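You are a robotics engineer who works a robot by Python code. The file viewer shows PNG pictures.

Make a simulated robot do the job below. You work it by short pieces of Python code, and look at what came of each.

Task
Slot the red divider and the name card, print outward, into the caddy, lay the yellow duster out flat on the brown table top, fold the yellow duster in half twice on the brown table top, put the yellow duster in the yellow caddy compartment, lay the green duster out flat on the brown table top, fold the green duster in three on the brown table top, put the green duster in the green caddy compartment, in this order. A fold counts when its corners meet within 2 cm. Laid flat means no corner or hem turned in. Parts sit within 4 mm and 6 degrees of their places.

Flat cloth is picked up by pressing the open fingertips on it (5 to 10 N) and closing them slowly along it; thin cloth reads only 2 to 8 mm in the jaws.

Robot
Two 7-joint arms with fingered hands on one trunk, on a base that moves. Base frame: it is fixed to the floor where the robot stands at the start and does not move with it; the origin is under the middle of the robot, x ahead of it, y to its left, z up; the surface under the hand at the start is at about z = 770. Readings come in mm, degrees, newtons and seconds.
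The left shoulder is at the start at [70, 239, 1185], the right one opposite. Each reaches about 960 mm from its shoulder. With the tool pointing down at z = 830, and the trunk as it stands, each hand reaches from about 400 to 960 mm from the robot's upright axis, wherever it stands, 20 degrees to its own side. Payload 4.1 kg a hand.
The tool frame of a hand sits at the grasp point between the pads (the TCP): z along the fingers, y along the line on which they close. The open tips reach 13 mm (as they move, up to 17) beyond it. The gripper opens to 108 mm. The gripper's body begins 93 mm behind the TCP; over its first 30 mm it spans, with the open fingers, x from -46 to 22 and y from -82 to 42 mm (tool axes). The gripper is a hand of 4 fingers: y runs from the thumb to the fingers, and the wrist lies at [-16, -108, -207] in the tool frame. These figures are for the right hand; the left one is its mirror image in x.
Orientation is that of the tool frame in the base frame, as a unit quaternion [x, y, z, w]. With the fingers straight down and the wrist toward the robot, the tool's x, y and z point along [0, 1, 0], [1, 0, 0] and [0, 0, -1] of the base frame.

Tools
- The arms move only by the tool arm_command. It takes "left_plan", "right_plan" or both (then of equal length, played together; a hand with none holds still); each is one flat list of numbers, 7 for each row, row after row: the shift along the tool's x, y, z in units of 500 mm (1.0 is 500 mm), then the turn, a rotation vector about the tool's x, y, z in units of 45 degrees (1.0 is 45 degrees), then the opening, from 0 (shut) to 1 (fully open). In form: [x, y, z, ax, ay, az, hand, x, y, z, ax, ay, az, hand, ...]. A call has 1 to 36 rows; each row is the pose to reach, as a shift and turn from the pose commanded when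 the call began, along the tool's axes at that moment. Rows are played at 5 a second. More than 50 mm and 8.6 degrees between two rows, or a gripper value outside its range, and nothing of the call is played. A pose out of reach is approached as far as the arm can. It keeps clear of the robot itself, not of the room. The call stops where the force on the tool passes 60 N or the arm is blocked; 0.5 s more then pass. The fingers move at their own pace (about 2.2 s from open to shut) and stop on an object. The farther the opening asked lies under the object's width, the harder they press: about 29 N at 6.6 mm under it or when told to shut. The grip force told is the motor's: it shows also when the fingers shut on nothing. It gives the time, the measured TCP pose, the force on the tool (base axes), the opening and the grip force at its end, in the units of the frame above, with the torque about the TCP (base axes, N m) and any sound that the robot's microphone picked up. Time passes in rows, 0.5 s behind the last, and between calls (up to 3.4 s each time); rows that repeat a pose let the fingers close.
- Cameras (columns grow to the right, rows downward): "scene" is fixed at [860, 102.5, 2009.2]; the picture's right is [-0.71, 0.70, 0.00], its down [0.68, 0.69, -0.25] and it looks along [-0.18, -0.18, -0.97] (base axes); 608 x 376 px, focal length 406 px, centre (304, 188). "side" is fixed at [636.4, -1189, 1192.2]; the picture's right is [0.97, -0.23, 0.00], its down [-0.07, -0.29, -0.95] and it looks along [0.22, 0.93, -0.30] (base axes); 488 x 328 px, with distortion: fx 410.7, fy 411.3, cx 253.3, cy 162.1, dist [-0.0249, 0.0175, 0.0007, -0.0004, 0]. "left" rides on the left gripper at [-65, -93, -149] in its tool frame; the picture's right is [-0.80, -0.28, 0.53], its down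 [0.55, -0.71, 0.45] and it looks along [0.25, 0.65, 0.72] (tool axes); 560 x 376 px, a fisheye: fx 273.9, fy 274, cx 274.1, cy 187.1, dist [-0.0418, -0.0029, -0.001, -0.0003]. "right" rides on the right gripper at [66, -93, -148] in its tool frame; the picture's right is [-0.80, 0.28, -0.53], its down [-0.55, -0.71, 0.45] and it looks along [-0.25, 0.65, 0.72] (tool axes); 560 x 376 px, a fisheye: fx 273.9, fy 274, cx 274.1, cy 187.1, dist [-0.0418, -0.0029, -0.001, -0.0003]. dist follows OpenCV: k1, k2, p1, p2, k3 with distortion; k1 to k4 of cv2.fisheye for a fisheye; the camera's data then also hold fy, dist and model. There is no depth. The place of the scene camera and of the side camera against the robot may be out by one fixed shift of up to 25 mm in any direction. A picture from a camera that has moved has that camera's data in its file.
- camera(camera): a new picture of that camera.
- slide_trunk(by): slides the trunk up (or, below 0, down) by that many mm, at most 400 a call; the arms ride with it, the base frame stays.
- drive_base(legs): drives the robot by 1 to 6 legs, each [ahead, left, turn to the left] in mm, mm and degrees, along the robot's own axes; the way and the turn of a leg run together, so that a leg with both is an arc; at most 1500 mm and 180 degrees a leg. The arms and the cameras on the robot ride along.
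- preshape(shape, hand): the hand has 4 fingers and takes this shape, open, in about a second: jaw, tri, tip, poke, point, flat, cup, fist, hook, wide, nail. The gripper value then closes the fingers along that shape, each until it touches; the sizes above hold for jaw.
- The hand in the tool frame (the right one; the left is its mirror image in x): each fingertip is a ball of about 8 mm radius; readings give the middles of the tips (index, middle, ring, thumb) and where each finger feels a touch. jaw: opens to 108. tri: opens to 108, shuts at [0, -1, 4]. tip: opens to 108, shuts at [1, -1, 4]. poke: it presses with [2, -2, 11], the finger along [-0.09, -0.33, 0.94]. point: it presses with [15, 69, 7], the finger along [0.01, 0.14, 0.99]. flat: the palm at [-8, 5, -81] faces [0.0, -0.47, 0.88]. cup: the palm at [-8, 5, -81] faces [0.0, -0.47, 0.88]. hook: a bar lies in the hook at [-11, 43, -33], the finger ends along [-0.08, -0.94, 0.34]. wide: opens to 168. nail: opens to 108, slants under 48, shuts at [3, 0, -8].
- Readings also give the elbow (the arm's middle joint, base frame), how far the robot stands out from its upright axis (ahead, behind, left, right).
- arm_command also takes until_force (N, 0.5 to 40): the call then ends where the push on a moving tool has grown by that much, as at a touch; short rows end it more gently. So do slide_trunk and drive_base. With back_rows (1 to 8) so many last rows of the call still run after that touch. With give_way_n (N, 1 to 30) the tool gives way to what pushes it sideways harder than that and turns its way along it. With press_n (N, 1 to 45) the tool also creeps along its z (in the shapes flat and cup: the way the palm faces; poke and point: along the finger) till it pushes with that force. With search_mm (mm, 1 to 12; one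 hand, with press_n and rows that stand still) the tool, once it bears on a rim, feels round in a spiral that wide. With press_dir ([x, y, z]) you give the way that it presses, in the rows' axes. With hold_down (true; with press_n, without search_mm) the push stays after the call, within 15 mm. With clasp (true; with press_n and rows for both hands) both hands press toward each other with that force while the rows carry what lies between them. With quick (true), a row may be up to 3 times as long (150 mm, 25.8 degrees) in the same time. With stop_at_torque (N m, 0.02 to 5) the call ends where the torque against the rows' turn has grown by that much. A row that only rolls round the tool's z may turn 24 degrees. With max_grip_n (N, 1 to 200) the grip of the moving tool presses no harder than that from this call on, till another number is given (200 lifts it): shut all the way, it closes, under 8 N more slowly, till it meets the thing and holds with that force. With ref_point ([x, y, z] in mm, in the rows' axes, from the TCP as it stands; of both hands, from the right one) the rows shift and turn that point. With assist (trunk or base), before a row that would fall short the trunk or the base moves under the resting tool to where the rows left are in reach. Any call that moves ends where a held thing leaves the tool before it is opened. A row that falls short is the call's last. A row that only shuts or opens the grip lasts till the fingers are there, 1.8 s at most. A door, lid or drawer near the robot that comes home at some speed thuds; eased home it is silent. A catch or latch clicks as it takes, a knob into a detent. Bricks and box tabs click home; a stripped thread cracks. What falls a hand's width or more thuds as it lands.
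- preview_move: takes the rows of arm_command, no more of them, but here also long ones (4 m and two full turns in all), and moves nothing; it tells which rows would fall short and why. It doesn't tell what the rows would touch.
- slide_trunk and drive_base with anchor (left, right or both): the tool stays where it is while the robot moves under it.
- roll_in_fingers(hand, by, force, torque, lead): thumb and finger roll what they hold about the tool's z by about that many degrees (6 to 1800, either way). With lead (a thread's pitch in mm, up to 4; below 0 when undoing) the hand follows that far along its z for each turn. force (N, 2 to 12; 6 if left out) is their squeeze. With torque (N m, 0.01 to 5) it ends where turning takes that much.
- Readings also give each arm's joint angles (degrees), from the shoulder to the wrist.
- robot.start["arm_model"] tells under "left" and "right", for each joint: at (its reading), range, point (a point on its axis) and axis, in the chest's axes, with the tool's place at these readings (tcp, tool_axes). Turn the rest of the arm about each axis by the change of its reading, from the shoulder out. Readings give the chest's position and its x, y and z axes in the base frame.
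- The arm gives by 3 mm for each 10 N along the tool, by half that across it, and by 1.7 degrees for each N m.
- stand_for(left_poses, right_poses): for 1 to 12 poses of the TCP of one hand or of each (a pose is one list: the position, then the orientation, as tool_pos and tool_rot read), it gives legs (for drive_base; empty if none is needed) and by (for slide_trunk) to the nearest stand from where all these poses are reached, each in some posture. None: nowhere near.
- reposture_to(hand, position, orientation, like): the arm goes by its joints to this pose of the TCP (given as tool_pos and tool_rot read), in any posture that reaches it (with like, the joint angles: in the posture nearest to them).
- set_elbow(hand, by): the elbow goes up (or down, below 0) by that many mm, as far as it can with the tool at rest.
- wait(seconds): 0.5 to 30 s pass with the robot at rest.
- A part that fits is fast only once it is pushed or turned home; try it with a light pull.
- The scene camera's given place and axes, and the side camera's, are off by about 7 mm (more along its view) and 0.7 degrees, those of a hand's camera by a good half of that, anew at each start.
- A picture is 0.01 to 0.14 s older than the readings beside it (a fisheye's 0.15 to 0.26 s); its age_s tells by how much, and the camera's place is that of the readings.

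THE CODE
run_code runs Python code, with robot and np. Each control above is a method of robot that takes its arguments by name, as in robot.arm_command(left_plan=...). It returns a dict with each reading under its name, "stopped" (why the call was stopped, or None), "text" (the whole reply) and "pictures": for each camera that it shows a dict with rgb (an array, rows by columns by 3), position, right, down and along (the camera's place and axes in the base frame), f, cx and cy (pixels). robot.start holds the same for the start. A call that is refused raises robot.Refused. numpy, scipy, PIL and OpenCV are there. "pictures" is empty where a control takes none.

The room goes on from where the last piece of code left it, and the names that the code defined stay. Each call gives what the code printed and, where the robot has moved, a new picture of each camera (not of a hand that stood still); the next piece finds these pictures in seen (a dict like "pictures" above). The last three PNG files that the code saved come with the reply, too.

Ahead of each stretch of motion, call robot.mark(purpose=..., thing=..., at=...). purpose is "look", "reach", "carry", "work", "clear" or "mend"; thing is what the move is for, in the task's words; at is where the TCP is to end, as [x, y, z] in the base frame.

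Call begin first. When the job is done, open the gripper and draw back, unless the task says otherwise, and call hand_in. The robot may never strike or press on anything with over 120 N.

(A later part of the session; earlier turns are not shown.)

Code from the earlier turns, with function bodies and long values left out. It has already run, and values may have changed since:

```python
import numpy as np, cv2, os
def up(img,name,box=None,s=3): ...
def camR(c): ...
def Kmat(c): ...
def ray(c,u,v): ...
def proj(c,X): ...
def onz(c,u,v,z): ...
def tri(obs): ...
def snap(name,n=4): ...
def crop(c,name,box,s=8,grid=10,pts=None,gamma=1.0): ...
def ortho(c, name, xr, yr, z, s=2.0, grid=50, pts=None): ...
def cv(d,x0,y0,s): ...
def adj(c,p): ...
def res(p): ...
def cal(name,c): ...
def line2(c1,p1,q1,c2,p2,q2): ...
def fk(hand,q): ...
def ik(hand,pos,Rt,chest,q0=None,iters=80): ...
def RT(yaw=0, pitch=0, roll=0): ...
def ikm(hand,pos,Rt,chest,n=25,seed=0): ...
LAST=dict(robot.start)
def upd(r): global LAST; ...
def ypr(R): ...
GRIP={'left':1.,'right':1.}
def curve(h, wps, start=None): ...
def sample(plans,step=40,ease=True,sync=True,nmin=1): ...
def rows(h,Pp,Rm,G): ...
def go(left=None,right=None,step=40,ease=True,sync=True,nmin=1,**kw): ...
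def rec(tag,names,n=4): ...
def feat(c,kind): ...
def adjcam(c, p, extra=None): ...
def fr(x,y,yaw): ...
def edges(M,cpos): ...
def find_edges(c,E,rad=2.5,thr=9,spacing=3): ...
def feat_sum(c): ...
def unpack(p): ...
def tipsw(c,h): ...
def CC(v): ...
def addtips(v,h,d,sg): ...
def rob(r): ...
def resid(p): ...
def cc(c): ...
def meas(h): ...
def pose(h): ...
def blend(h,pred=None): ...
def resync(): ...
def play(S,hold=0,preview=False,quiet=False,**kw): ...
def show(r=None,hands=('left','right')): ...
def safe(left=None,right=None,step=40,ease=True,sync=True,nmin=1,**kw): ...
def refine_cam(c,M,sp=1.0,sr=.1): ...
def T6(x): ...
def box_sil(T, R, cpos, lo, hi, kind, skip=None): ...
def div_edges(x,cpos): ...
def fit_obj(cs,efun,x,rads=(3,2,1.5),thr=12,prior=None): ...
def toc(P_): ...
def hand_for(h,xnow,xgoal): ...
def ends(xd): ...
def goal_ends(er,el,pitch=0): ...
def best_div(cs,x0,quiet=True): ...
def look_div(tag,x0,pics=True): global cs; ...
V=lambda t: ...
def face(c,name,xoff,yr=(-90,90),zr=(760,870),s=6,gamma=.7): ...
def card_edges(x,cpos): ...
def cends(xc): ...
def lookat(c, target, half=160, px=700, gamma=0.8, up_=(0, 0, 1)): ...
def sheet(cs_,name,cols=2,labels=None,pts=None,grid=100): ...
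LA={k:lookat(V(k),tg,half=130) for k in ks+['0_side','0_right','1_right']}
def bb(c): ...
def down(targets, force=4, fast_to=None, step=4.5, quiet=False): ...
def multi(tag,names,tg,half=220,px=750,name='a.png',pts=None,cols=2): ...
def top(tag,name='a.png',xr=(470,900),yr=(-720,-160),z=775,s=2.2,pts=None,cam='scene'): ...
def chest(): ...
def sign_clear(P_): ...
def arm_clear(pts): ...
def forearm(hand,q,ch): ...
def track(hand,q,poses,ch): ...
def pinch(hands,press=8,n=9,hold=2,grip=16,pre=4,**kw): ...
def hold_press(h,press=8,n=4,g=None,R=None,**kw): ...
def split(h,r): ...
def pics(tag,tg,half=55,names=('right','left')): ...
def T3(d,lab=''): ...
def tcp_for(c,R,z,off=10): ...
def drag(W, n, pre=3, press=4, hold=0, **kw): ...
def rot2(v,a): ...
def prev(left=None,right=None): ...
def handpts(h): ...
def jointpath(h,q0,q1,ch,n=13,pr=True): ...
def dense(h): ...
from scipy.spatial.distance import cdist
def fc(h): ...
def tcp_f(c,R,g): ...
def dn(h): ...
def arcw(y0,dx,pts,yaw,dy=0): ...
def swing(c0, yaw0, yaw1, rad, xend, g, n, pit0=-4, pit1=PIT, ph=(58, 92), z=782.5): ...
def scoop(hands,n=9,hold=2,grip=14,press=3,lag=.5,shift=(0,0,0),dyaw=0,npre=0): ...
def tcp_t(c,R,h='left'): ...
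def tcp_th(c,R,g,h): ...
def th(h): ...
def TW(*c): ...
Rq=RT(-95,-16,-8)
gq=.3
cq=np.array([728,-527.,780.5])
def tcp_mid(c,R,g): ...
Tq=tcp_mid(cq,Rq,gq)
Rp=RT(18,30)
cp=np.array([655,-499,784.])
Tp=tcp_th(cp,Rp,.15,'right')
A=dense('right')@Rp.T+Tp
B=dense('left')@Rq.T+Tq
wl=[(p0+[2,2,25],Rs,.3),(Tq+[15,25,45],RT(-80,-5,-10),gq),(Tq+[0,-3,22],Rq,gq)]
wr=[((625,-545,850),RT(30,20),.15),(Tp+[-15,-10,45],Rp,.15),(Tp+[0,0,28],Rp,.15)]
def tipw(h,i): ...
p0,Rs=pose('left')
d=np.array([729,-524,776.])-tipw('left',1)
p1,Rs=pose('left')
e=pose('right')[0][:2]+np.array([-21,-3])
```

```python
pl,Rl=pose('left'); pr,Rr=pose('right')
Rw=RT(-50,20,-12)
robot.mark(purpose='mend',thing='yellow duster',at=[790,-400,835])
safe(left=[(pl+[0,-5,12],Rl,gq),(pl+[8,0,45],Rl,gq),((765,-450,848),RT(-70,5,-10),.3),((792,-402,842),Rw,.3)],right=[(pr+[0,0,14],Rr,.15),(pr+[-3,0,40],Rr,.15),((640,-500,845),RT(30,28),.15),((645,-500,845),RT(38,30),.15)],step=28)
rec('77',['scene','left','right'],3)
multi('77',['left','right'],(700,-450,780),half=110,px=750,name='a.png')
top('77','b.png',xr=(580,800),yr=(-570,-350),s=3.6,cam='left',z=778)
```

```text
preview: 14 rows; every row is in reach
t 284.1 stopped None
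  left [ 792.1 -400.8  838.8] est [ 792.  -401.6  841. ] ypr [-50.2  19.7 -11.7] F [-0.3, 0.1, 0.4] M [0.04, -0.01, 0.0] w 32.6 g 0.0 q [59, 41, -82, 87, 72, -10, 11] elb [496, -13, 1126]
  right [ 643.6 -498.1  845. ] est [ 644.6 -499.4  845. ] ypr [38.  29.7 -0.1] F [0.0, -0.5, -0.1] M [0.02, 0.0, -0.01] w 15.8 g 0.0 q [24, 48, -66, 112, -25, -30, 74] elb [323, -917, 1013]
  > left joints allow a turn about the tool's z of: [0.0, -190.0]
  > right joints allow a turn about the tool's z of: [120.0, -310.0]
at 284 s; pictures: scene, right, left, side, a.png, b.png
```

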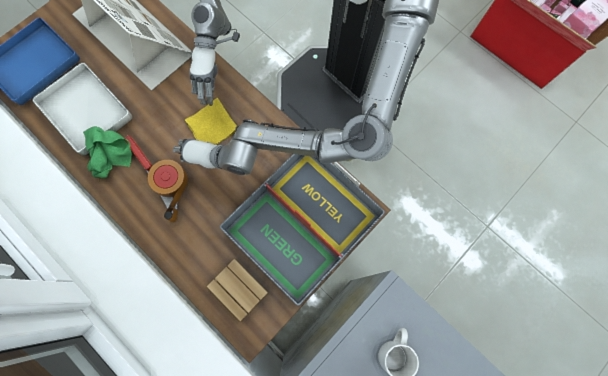

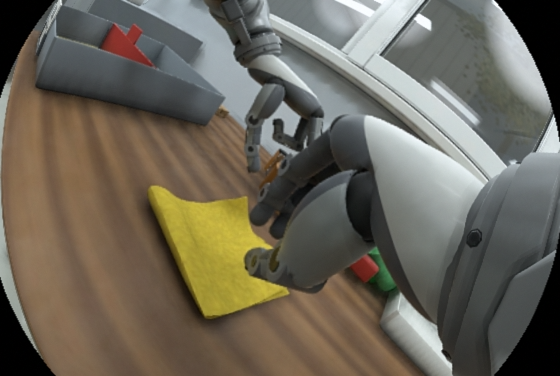

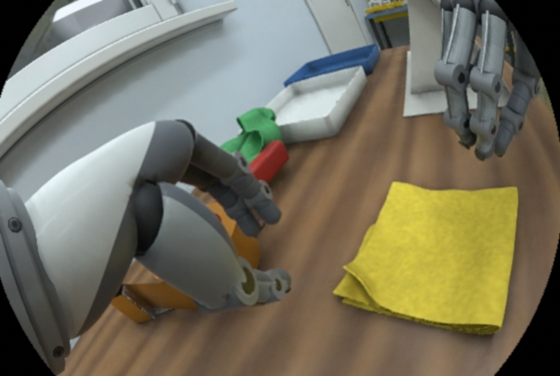

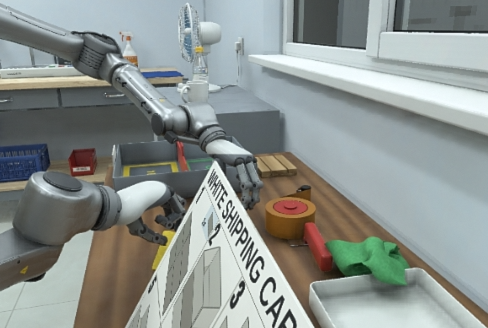

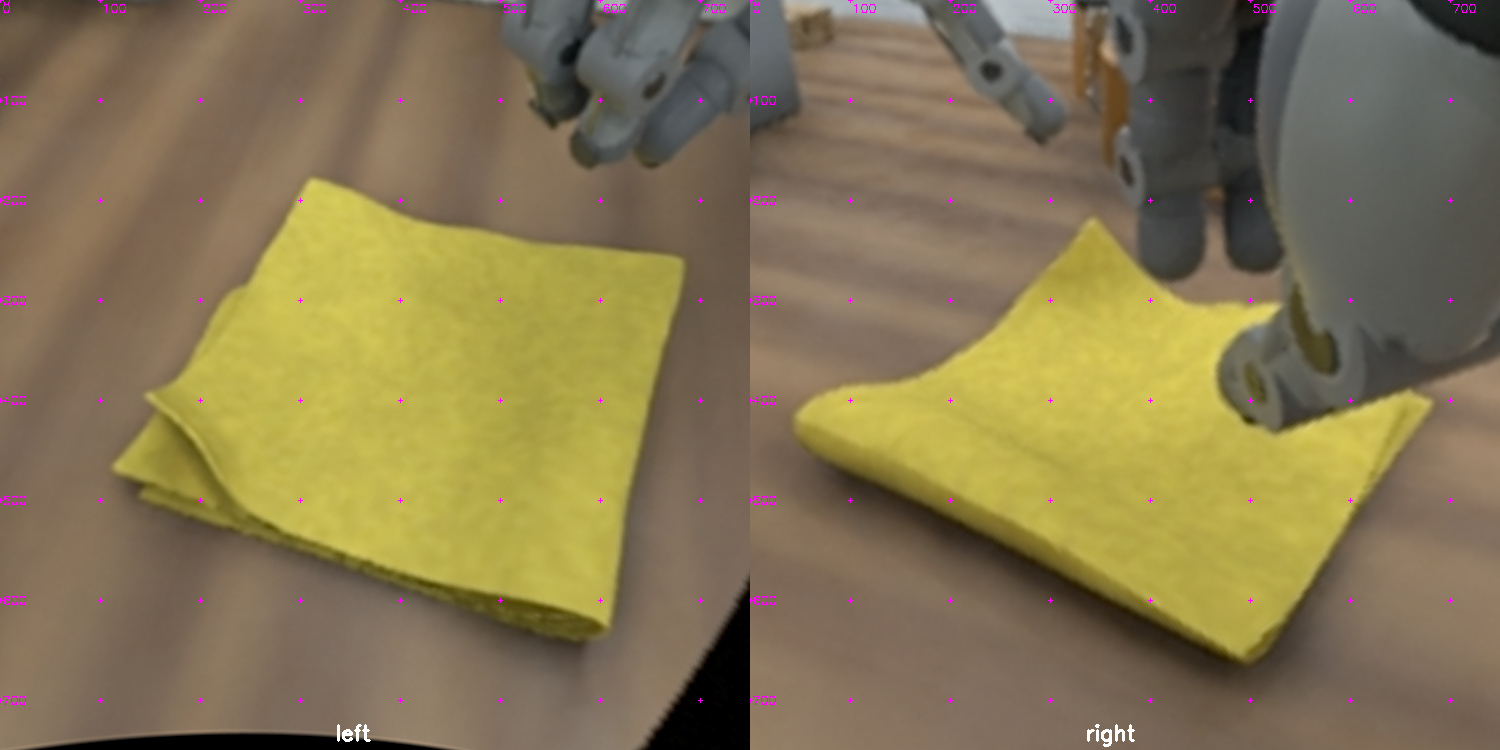

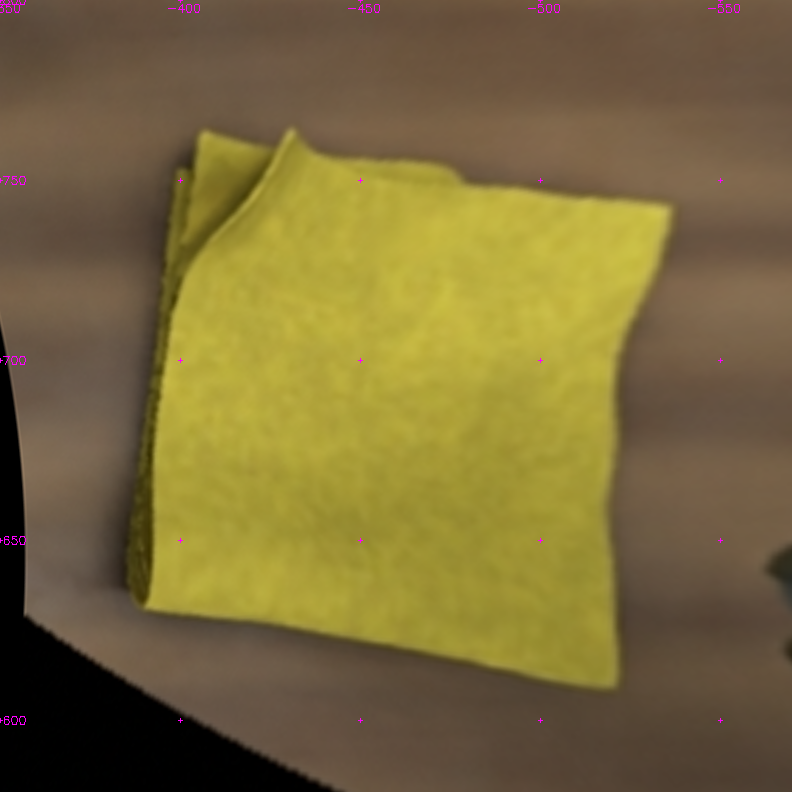

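```python
ct=T3({'77_left':(146,396),'77_right':(343,218)},'curl tip')
T3({'77_left':(312,178),'77_right':(661,391)},'upper right'); print('lower right',onz(LA['77_right'],683,402,774).round(1))
print('inner',onz(LA['77_left'],113,468,778).round(1),'lower',onz(LA['77_left'],139,497,774).round(1))
gc=.14; hd=-142; u=np.array([np.cos(np.radians(hd)),np.sin(np.radians(hd)),0])
f0=np.array([729,-428.5,783.]); Rc=RT(hd,-2)
wl=[((770,-400,845),RT(-100,8,-6),.2),(tcp_f(f0+24*u+[0,0,40],Rc,gc),Rc,gc),(tcp_f(f0,Rc,gc),Rc,gc)]
for c_,h_ in(((690,-365),-105),((590,-340),-55),((520,-370),-15),((499,-400),0)):
    wl.append((tcp_f((*c_,783),RT(h_,-2),gc),RT(h_,-2),gc))
wl.append((tcp_f((499,-400,783),RT(0,45),gc),RT(0,45),gc))
wr=[((545,-600,860),RT(25,10),.42)]*len(wl)
prev(wl,wr); q=track('left',np.array(LAST['left_joint angles']),[(np.round(a[0]),a[1]) for a in wl],chest())
```

```text
curl tip [ 751.  -415.   803.2] [[-1, -1], [-1, 1]]
upper right [ 738.1 -529.5  777.8] [[6, 13], [12, -13]]
lower right [ 732.2 -534.1  774. ]
inner [ 763.3 -405.9  778. ] lower [ 754.8 -400.9  774. ]
every row is in reach
left fingertips at the last pose, as now bent (base frame): [[504.0, -410.0, 786.0], [504.0, -391.0, 787.0], [436.0, -374.0, 809.0], [469.0, -399.0, 752.0]]
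right fingertips at the last pose, as now bent (base frame): [[556.0, -585.0, 857.0], [563.0, -602.0, 857.0], [540.0, -633.0, 916.0], [530.0, -607.0, 854.0]]
   [ 770 -400  845] [66, 25, -66, 55, 117, -67, -71] err 0 elb [ 541. -124. 1141.] sign 393
   [ 722. -434.  828.] [70, 16, -72, 55, 110, -81, -97] err 0 elb [ 549. -190. 1146.] sign 279
   [ 741. -419.  788.] [70, 8, -71, 34, 108, -84, -109] err 0 elb [ 540. -242. 1131.] sign 280
   [ 694. -350.  788.] [60, 38, -77, 85, 102, -52, -60] err 0 elb [ 508.  -35. 1131.] sign 304
   [ 581. -327.  788.] [36, 50, -74, 120, 30, -48, 31] err 0 elb [ 385.   65. 1059.] sign 409
   [ 505. -366.  788.] [18, 32, -71, 127, -5, -85, 66] err 0 elb [297. -13. 940.] sign 406
   [ 484. -400.  788.] [14, 21, -72, 123, -14, -98, 75] err 0 elb [276. -79. 905.] sign 374
   [ 485. -400.  775.] [10, 25, -88, 99, -72, -86, 106] err 0 elb [240. -58. 903.] sign 380
at 284 s; pictures: scene, side
```

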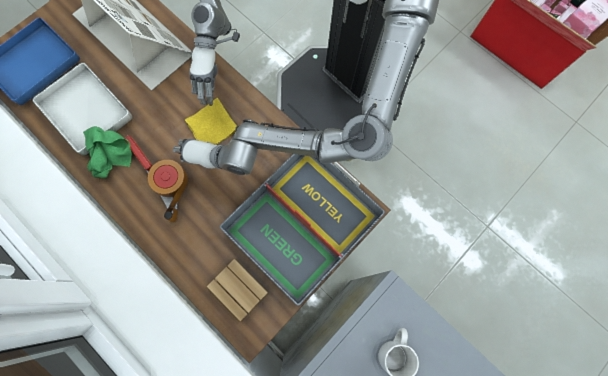

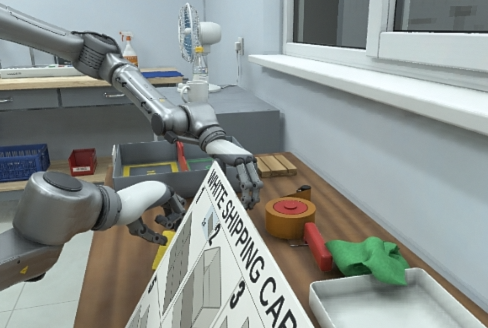

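```python
robot.mark(purpose='mend',thing='yellow duster',at=tcp_f(f0,Rc,gc).tolist())
wl=[((775,-398,846),RT(-90,8,-6),.2),(tcp_f(f0+26*u+[0,0,42],Rc,gc),Rc,gc),(tcp_f(f0+24*u+[0,0,12],Rc,gc),Rc,gc),(tcp_f(f0+8*u+[0,0,8],Rc,gc),Rc,gc),(tcp_f(f0+[0,0,6],Rc,gc),Rc,gc)]
wr=[((575,-570,858),RT(30,18),.3),((530,-610,860),RT(25,10),.42)]+[((530,-610,860),RT(25,10),.42)]*3
safe(left=wl,right=wr,step=25)
r=down({'left':(tcp_f(f0-[0,0,7],Rc,gc),Rc,gc)},force=2.5,step=3.5)
print(fc('left'),th('left'))
rec('78',['left','right'],2)
multi('78',['left','right'],(735,-425,780),half=70,px=750,name='a.png')
```

```text
preview: 24 rows; every row is in reach
t 290.0 stopped None
  left [ 741.1 -419.8  792.8] est [ 741.1 -419.2  793.3] ypr [-142.    -1.9   -0.3] F [0.2, 0.5, 0.7] M [-0.02, -0.02, 0.03] w 16.1 g 0.1 q [70, 10, -70, 38, 107, -84, -107] elb [534, -232, 1131]
  right [ 530.4 -610.1  859. ] est [ 530.1 -610.   859.7] ypr [25.3 10.1 -0.1] F [-1.2, -0.2, -0.2] M [0.03, 0.03, 0.0] w 44.1 g 0.0 q [22, 66, -74, 137, -10, -56, 75] elb [286, -995, 1098]
  > left joints allow a turn about the tool's z of: [0.0, -60.0]
  > right joints allow a turn about the tool's z of: [100.0, -90.0]
t 291.2 stopped stopped in row 4 (left hand): the force on the tool changed by as much as was asked; the commanded pose now lies on the row's line, as far along as the tool got
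  left [ 740.8 -420.   787.7] est [ 740.8 -420.   787.7] ypr [-142.    -1.9   -0.3] F [0.0, 0.6, 1.4] M [0.01, 0.09, -0.03] w 15.8 g 0.0 q [69, 9, -70, 37, 107, -84, -108] elb [535, -235, 1133]
  > left joints allow a turn about the tool's z of: [0.0, -240.0]
  > stopped in row 4 (left hand): the force on the tool changed by as much as was asked; the commanded pose now lies on the row's line, as far along as the tool got
[ 729.89957174 -429.45720005  783.31627659] [ 753.53247541 -410.65298573  785.31937109]
at 291 s; pictures: scene, right, left, side, a.png
```

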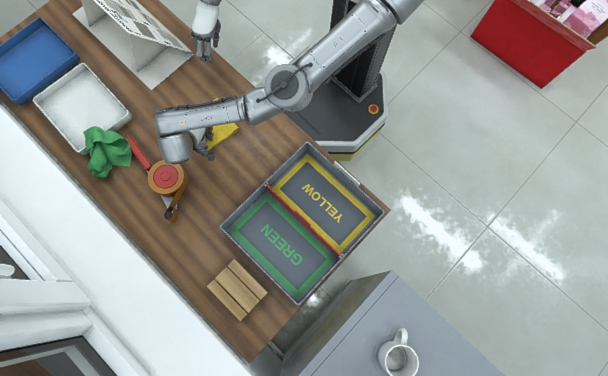

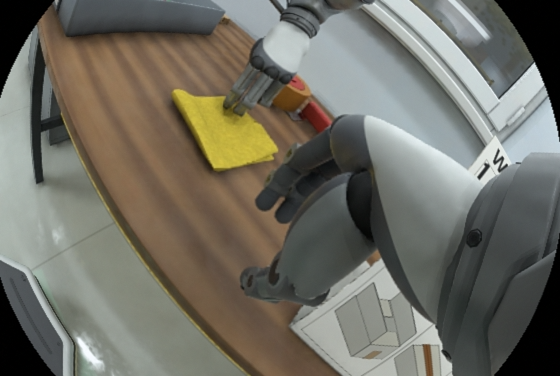

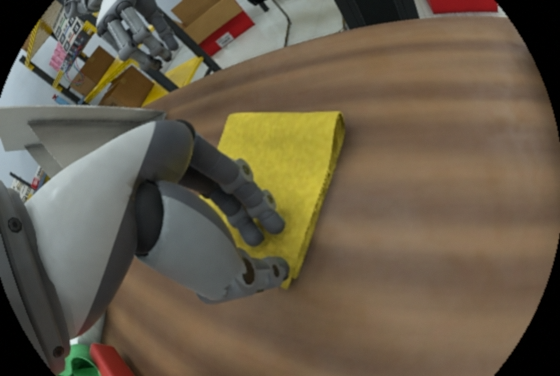

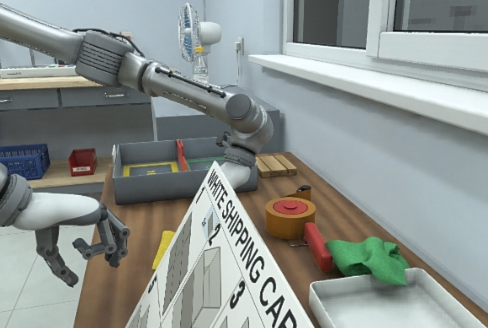

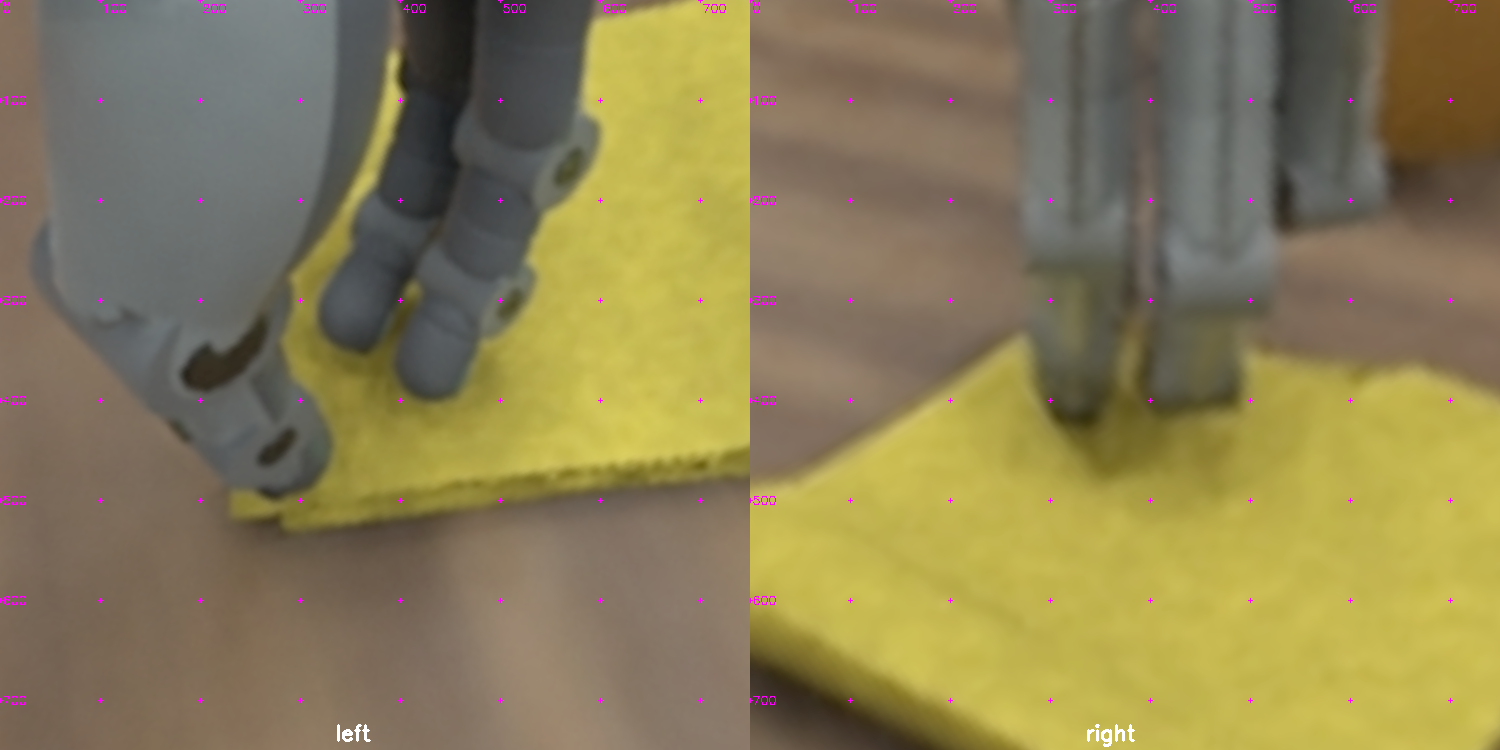

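```python
from scipy.interpolate import CubicSpline
def slide(h,way,n,press=4,pre=1,hold=0,**kw):
    # way: [(finger centre xy, yaw, pitch)], finger centre stays at its height
    p0,Rs=pose(h); g=GRIP[h]; f=p0+Rs@np.array([0,g*54+8,4.]); y0=ypr(Rs)
    K=np.array([[f[0],f[1],y0[0],y0[1]]]+[[*a[0],a[1],a[2]] for a in way],float)
    L=np.r_[0,np.cumsum(np.hypot(np.linalg.norm(np.diff(K[:,:2],axis=0),axis=1),3*np.linalg.norm(np.diff(K[:,2:],axis=0),axis=1)))]
    from scipy.interpolate import PchipInterpolator
    s=np.arange(1,n+1)/n; s=.6*s+.4*s*s*(3-2*s); Q=PchipInterpolator(L/L[-1],K)(s)
    Rm=np.array([RT(a,b) for a,b in Q[:,2:]]); Pp=np.array([tcp_f((*c,f[2]),R_,g) for c,R_ in zip(Q[:,:2],Rm)])
    if pre: Pp=np.vstack([[p0]*pre,Pp]); Rm=np.concatenate([[Rs]*pre,Rm])
    S={h:(Pp,Rm,np.full(len(Pp),g))}
    if play(S,preview=True):
        r=play(S,press_n=press,press_dir=dn(h),hold=hold,**kw); print('fingers',fc(h).round(1),'thumb',th(h).round(1)); return r
robot.mark(purpose='mend',thing='yellow duster',at=[483,-400,779])
r=slide('left',[((690,-368),-105,-2),((592,-345),-55,-2),((524,-372),-15,-2),((501,-400),0,-2),((496.3,-400),0,32)],n=34)
rec('79',['scene','left','right'],2)
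multi('79',['left','right'],(485,-400,772),half=60,px=750,name='a.png')
top('79','b.png',xr=(420,720),yr=(-560,-240),s=2.6)
```

```text
preview: 35 rows; every row is in reach
t 298.7 stopped None
  left [ 477.7 -400.6  778.1] est [ 477.7 -400.6  778.1] ypr [-0.  32.4  0.1] F [-1.6, 0.6, 3.1] M [0.01, -0.02, 0.04] w 16.7 g 0.0 q [1, 23, -76, 107, -64, -76, 90] elb [172, -66, 897]
  > left joints allow a turn about the tool's z of: [200.0, -70.0]
fingers [ 493.  -400.4  782.7] thumb [ 464.8 -401.   766.8]
at 299 s; pictures: scene, left, side, a.png, b.png
```

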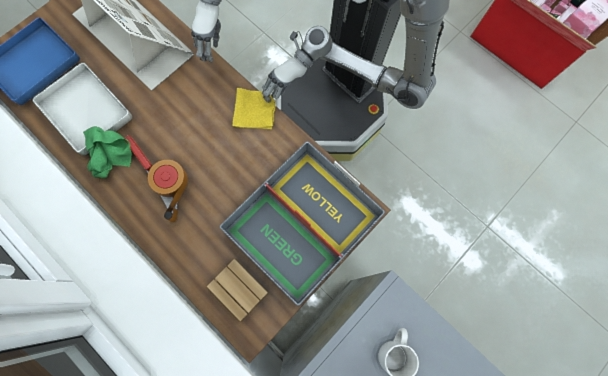

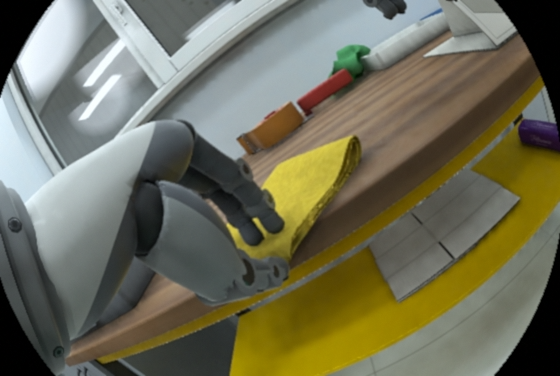

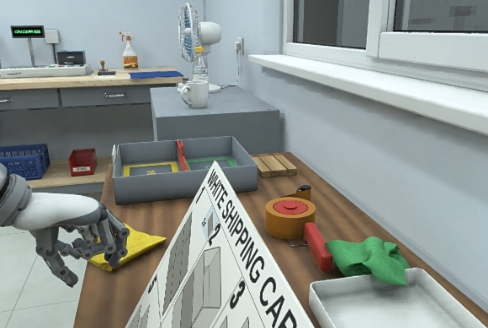

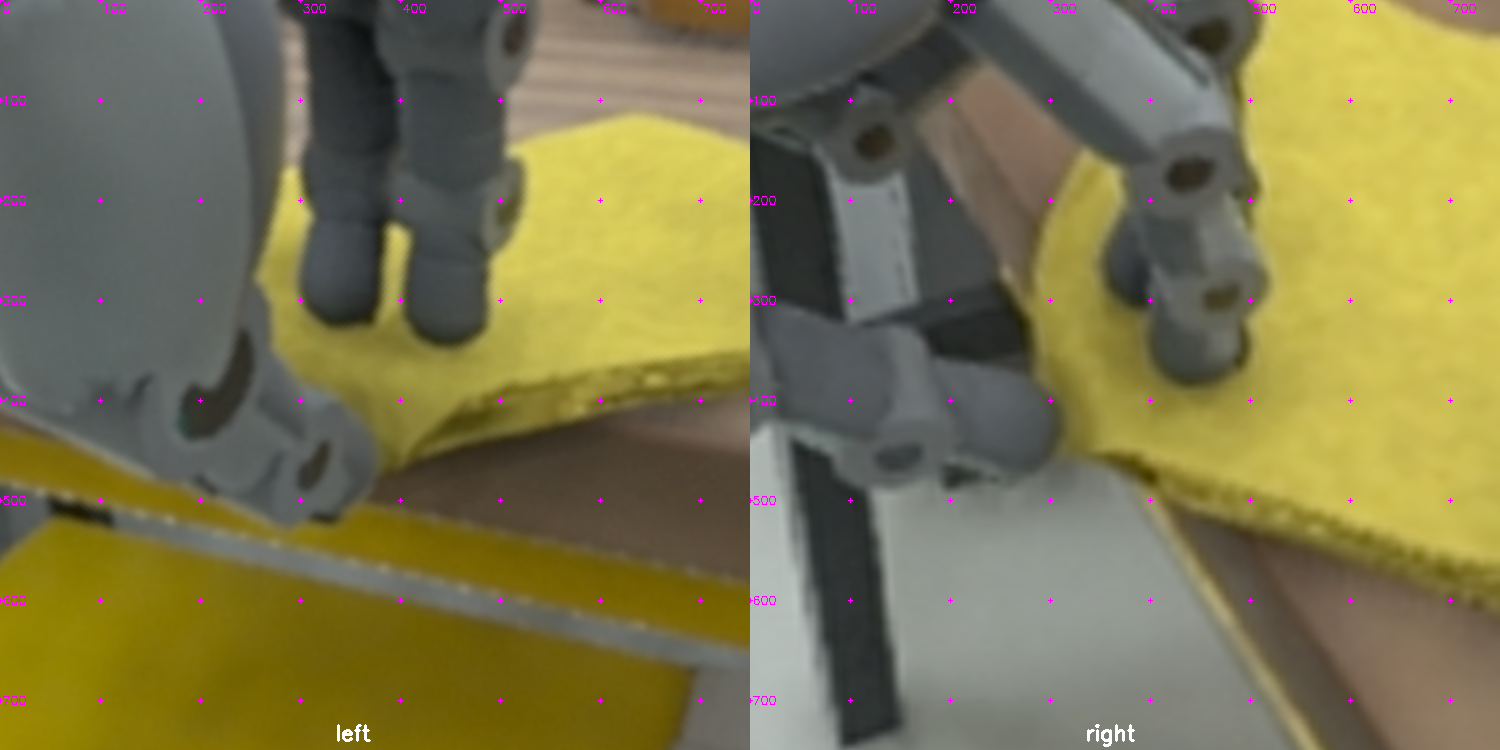

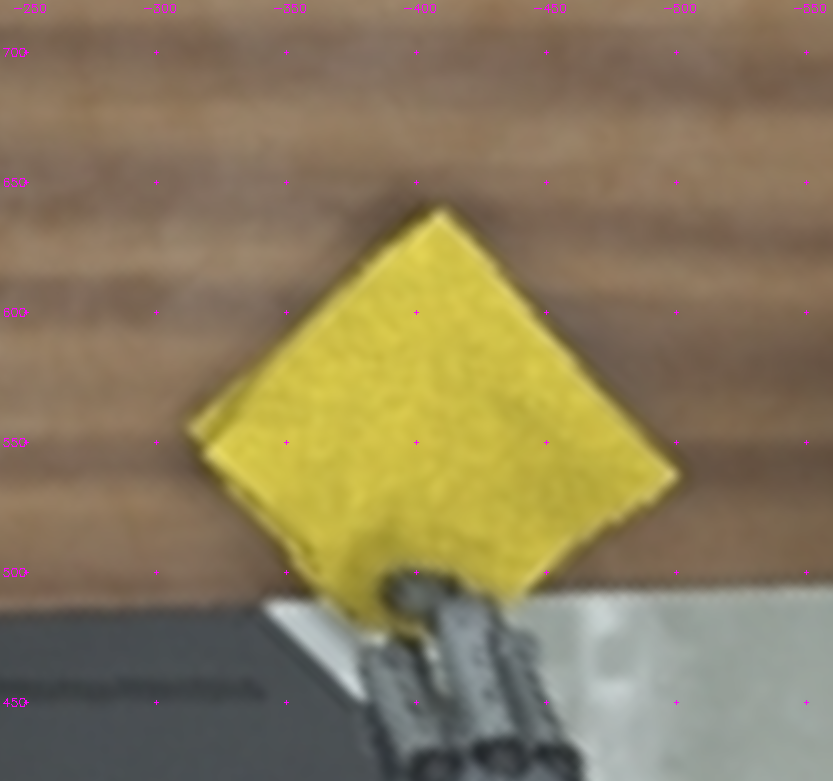

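```python
robot.mark(purpose='mend',thing='yellow duster',at=[520,-392,793])
r=slide('left',[((501,-400),0,0),((535,-390),-12,-24)],n=11,pre=0)
rec('80',['scene','left','right'],2)
multi('80',['left','right'],(510,-388,778),half=60,px=750,name='a.png')
```

```text
preview: 11 rows; every row is in reach
t 301.6 stopped None
  left [ 513.  -387.2  785.1] est [ 513.  -387.2  785.1] ypr [-12.1 -23.3  -0.4] F [-5.8, -2.3, 25.4] M [-0.06, -0.15, -0.02] w 12.7 g 0.2 q [15, 13, -50, 117, 11, -105, 46] elb [284, -130, 901]
  > left joints allow a turn about the tool's z of: [240.0, -20.0]
fingers [ 520.9 -387.8  779.7] thumb [ 497.7 -383.3  789.1]
at 302 s; pictures: scene, left, side, a.png
```

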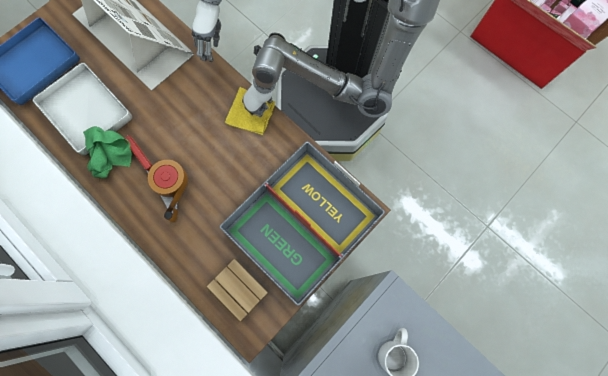

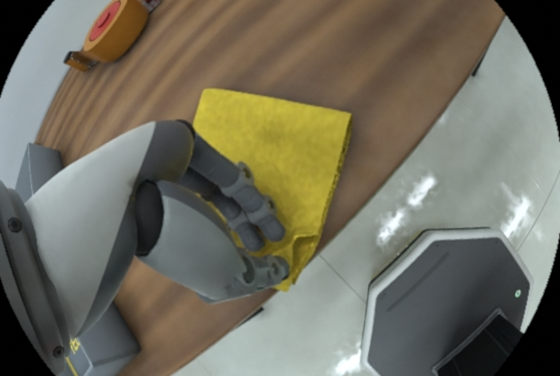

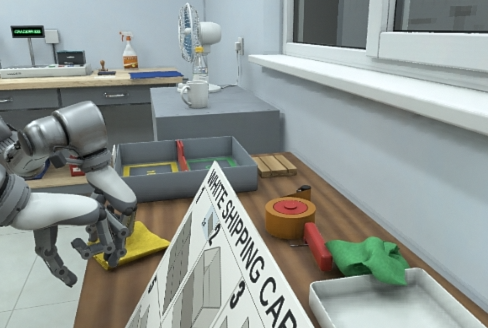

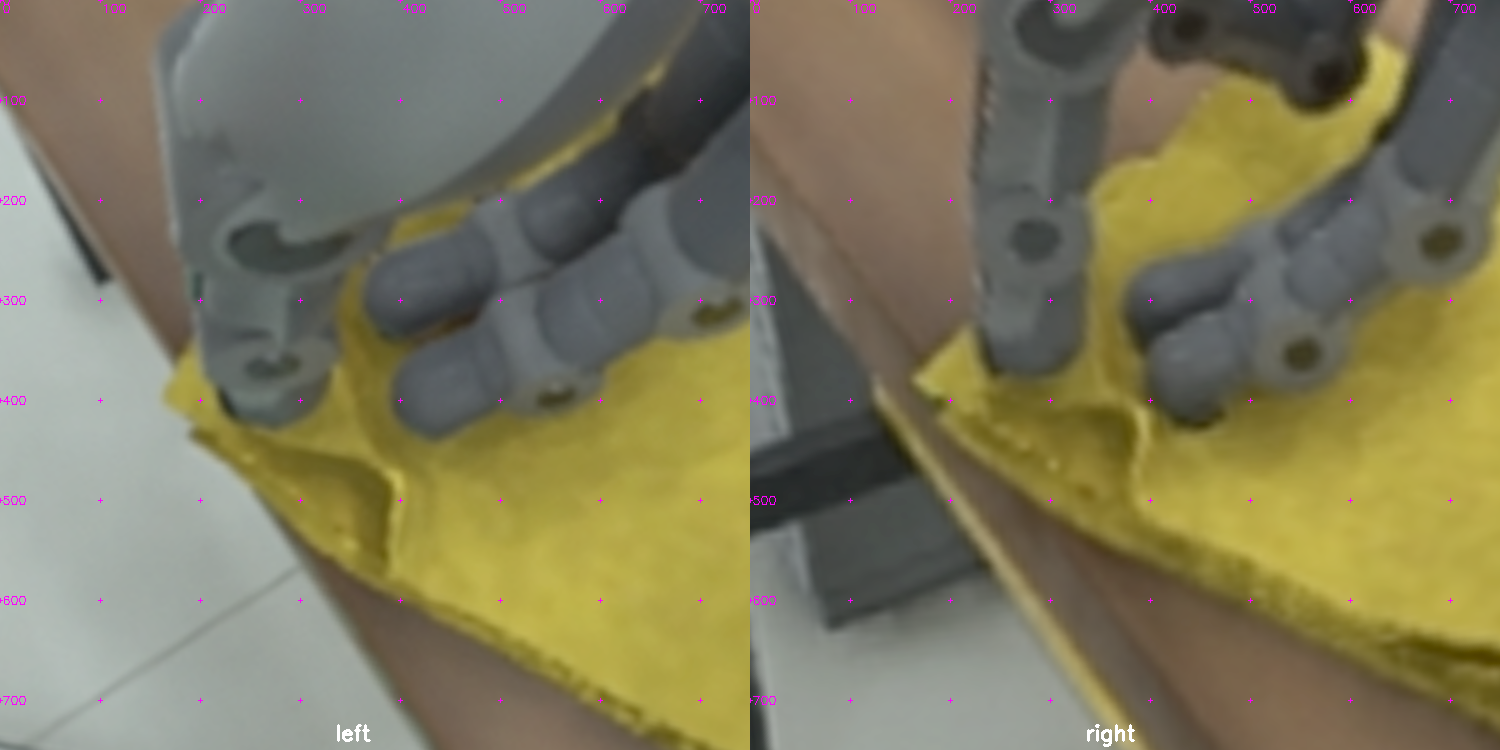

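```python
p0,Rs=pose('left')
robot.mark(purpose='mend',thing='yellow duster',at=[545,-360,840])
r=go(left=[(p0+[0,0,12],Rs,gc),(p0+[4,2,40],RT(-14,-12),gc),((545,-365,840),RT(-25,-3),.3)],step=20)
rec('81',['scene','left','right'],3)
multi('81',['left','right'],(545,-390,778),half=105,px=750,name='a.png')
top('81','b.png',xr=(440,720),yr=(-540,-240),s=2.8)
```

```text
t 304.6 stopped None
  left [ 544.4 -363.1  832. ] est [ 544.4 -363.1  832. ] ypr [-25.   -3.7  -0.2] F [1.0, -0.1, 0.0] M [-0.04, -0.02, 0.0] w 30.5 g 0.0 q [13, 24, -51, 128, 6, -88, 37] elb [277, -58, 911]
  > left joints allow a turn about the tool's z of: [300.0, -70.0]
at 305 s; pictures: scene, left, side, a.png, b.png
```

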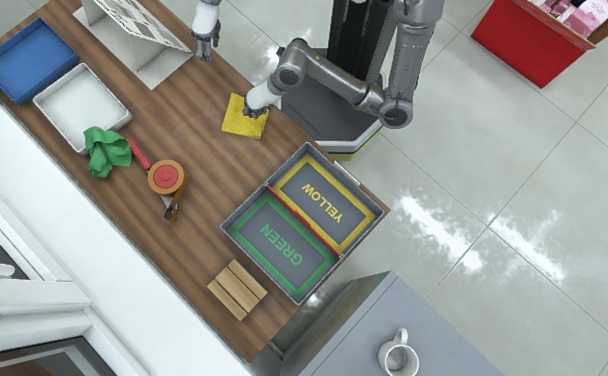

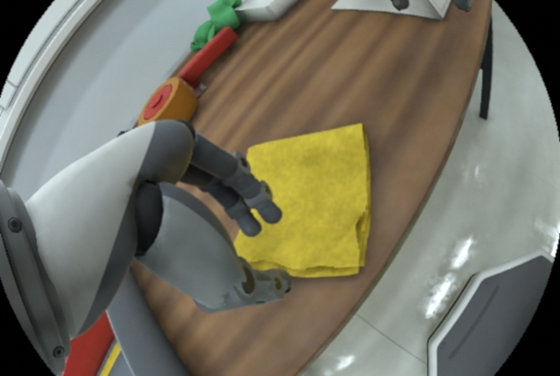

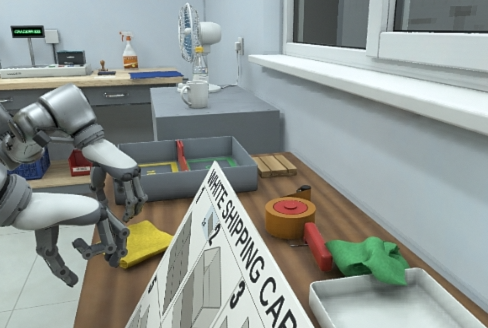

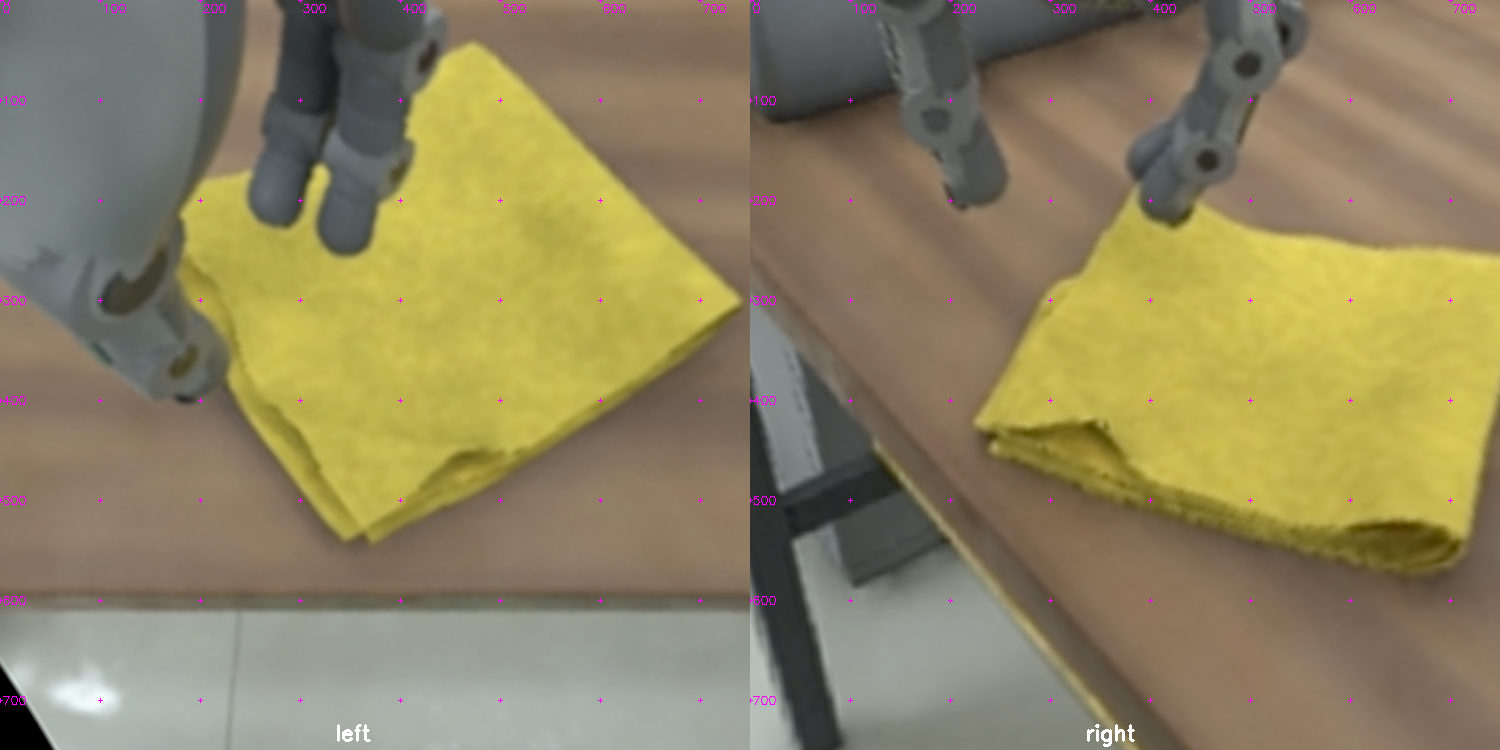

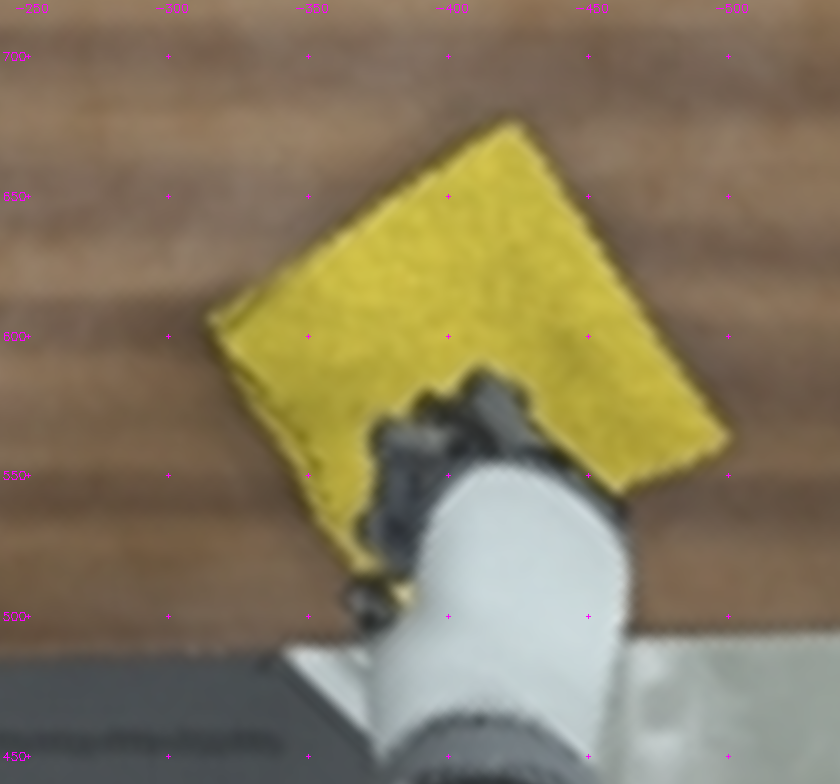

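```python
print([onz(LA['81_left'],u_,v_,z).round(1) for u_,v_,z in((347,542,777),(372,545,774),(366,526,781))])
resync()
c=np.array([605,-439,783.]); Rs=RT(34,0.3); g=.3
robot.mark(purpose='reach',thing='yellow duster',at=tcp_f(c,Rs,g).tolist())
safe(left=[((570,-420,832),RT(5,-1),g),(tcp_f(c+[0,0,17],Rs,g),Rs,g)],step=25)
r=down({'left':(tcp_f(c-[0,0,6],Rs,g),Rs,g)},force=2.5,step=4)
print(fc('left'),th('left'))
if r['stopped']:
    robot.mark(purpose='carry',thing='yellow duster',at=[491,-376,788])
    r=slide('left',[((571,-441),-11,.3),((528,-421),-56,.3),((491,-400),-89,.3)],n=22)
rec('82',['scene','left','right'],2)
multi('82',['left','right'],(525,-400,778),half=105,px=750,name='a.png')
top('82','b.png',xr=(420,700),yr=(-540,-240),s=2.8,cam='right',z=776)
```

```text
[array([ 497.6, -384.4,  777. ]), array([ 497.8, -390.7,  774. ]), array([ 500.7, -389.2,  781. ])]
preview: 15 rows; every row is in reach
t 308.1 stopped None
  left [ 586.8 -454.   803.1] est [ 585.5 -453.   803.6] ypr [33.9  0.5 -0.1] F [-0.3, 0.4, -0.8] M [-0.01, 0.0, -0.02] w 30.5 g 0.0 q [20, -2, -57, 96, -24, -110, 88] elb [307, -238, 906]
  > left joints allow a turn about the tool's z of: [310.0, -10.0]
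t 309.7 stopped stopped in row 6 (left hand): the force on the tool changed by as much as was asked; the commanded pose now lies on the row's line, as far along as the tool got
  left [ 585.1 -452.9  789.8] est [ 585.1 -452.9  789.8] ypr [33.8  0.6 -0.1] F [0.3, 0.8, 1.3] M [0.01, -0.01, -0.01] w 30.4 g 0.1 q [21, -1, -59, 95, -22, -109, 91] elb [310, -227, 906]
  > left joints allow a turn about the tool's z of: [310.0, -10.0]
  > stopped in row 6 (left hand): the force on the tool changed by as much as was asked; the commanded pose now lies on the row's line, as far along as the tool got
[ 605.58390662 -439.55916943  785.54185379] [ 562.79989498 -465.18461857  786.14576101]
preview: 23 rows; every row is in reach
t 314.7 stopped None
  left [ 490.8 -376.2  787.3] est [ 490.8 -376.2  787.3] ypr [-88.9   0.1   0.1] F [-0.2, -0.7, 1.8] M [0.0, 0.02, 0.02] w 32.7 g 0.0 q [43, 49, -85, 126, 45, -42, 1] elb [414, 52, 1077]
  > left joints allow a turn about the tool's z of: [250.0, -140.0]
fingers [ 492.2 -400.   783.2] thumb [ 492.5 -350.8  783.9]
at 315 s; pictures: scene, left, side, a.png, b.png
```

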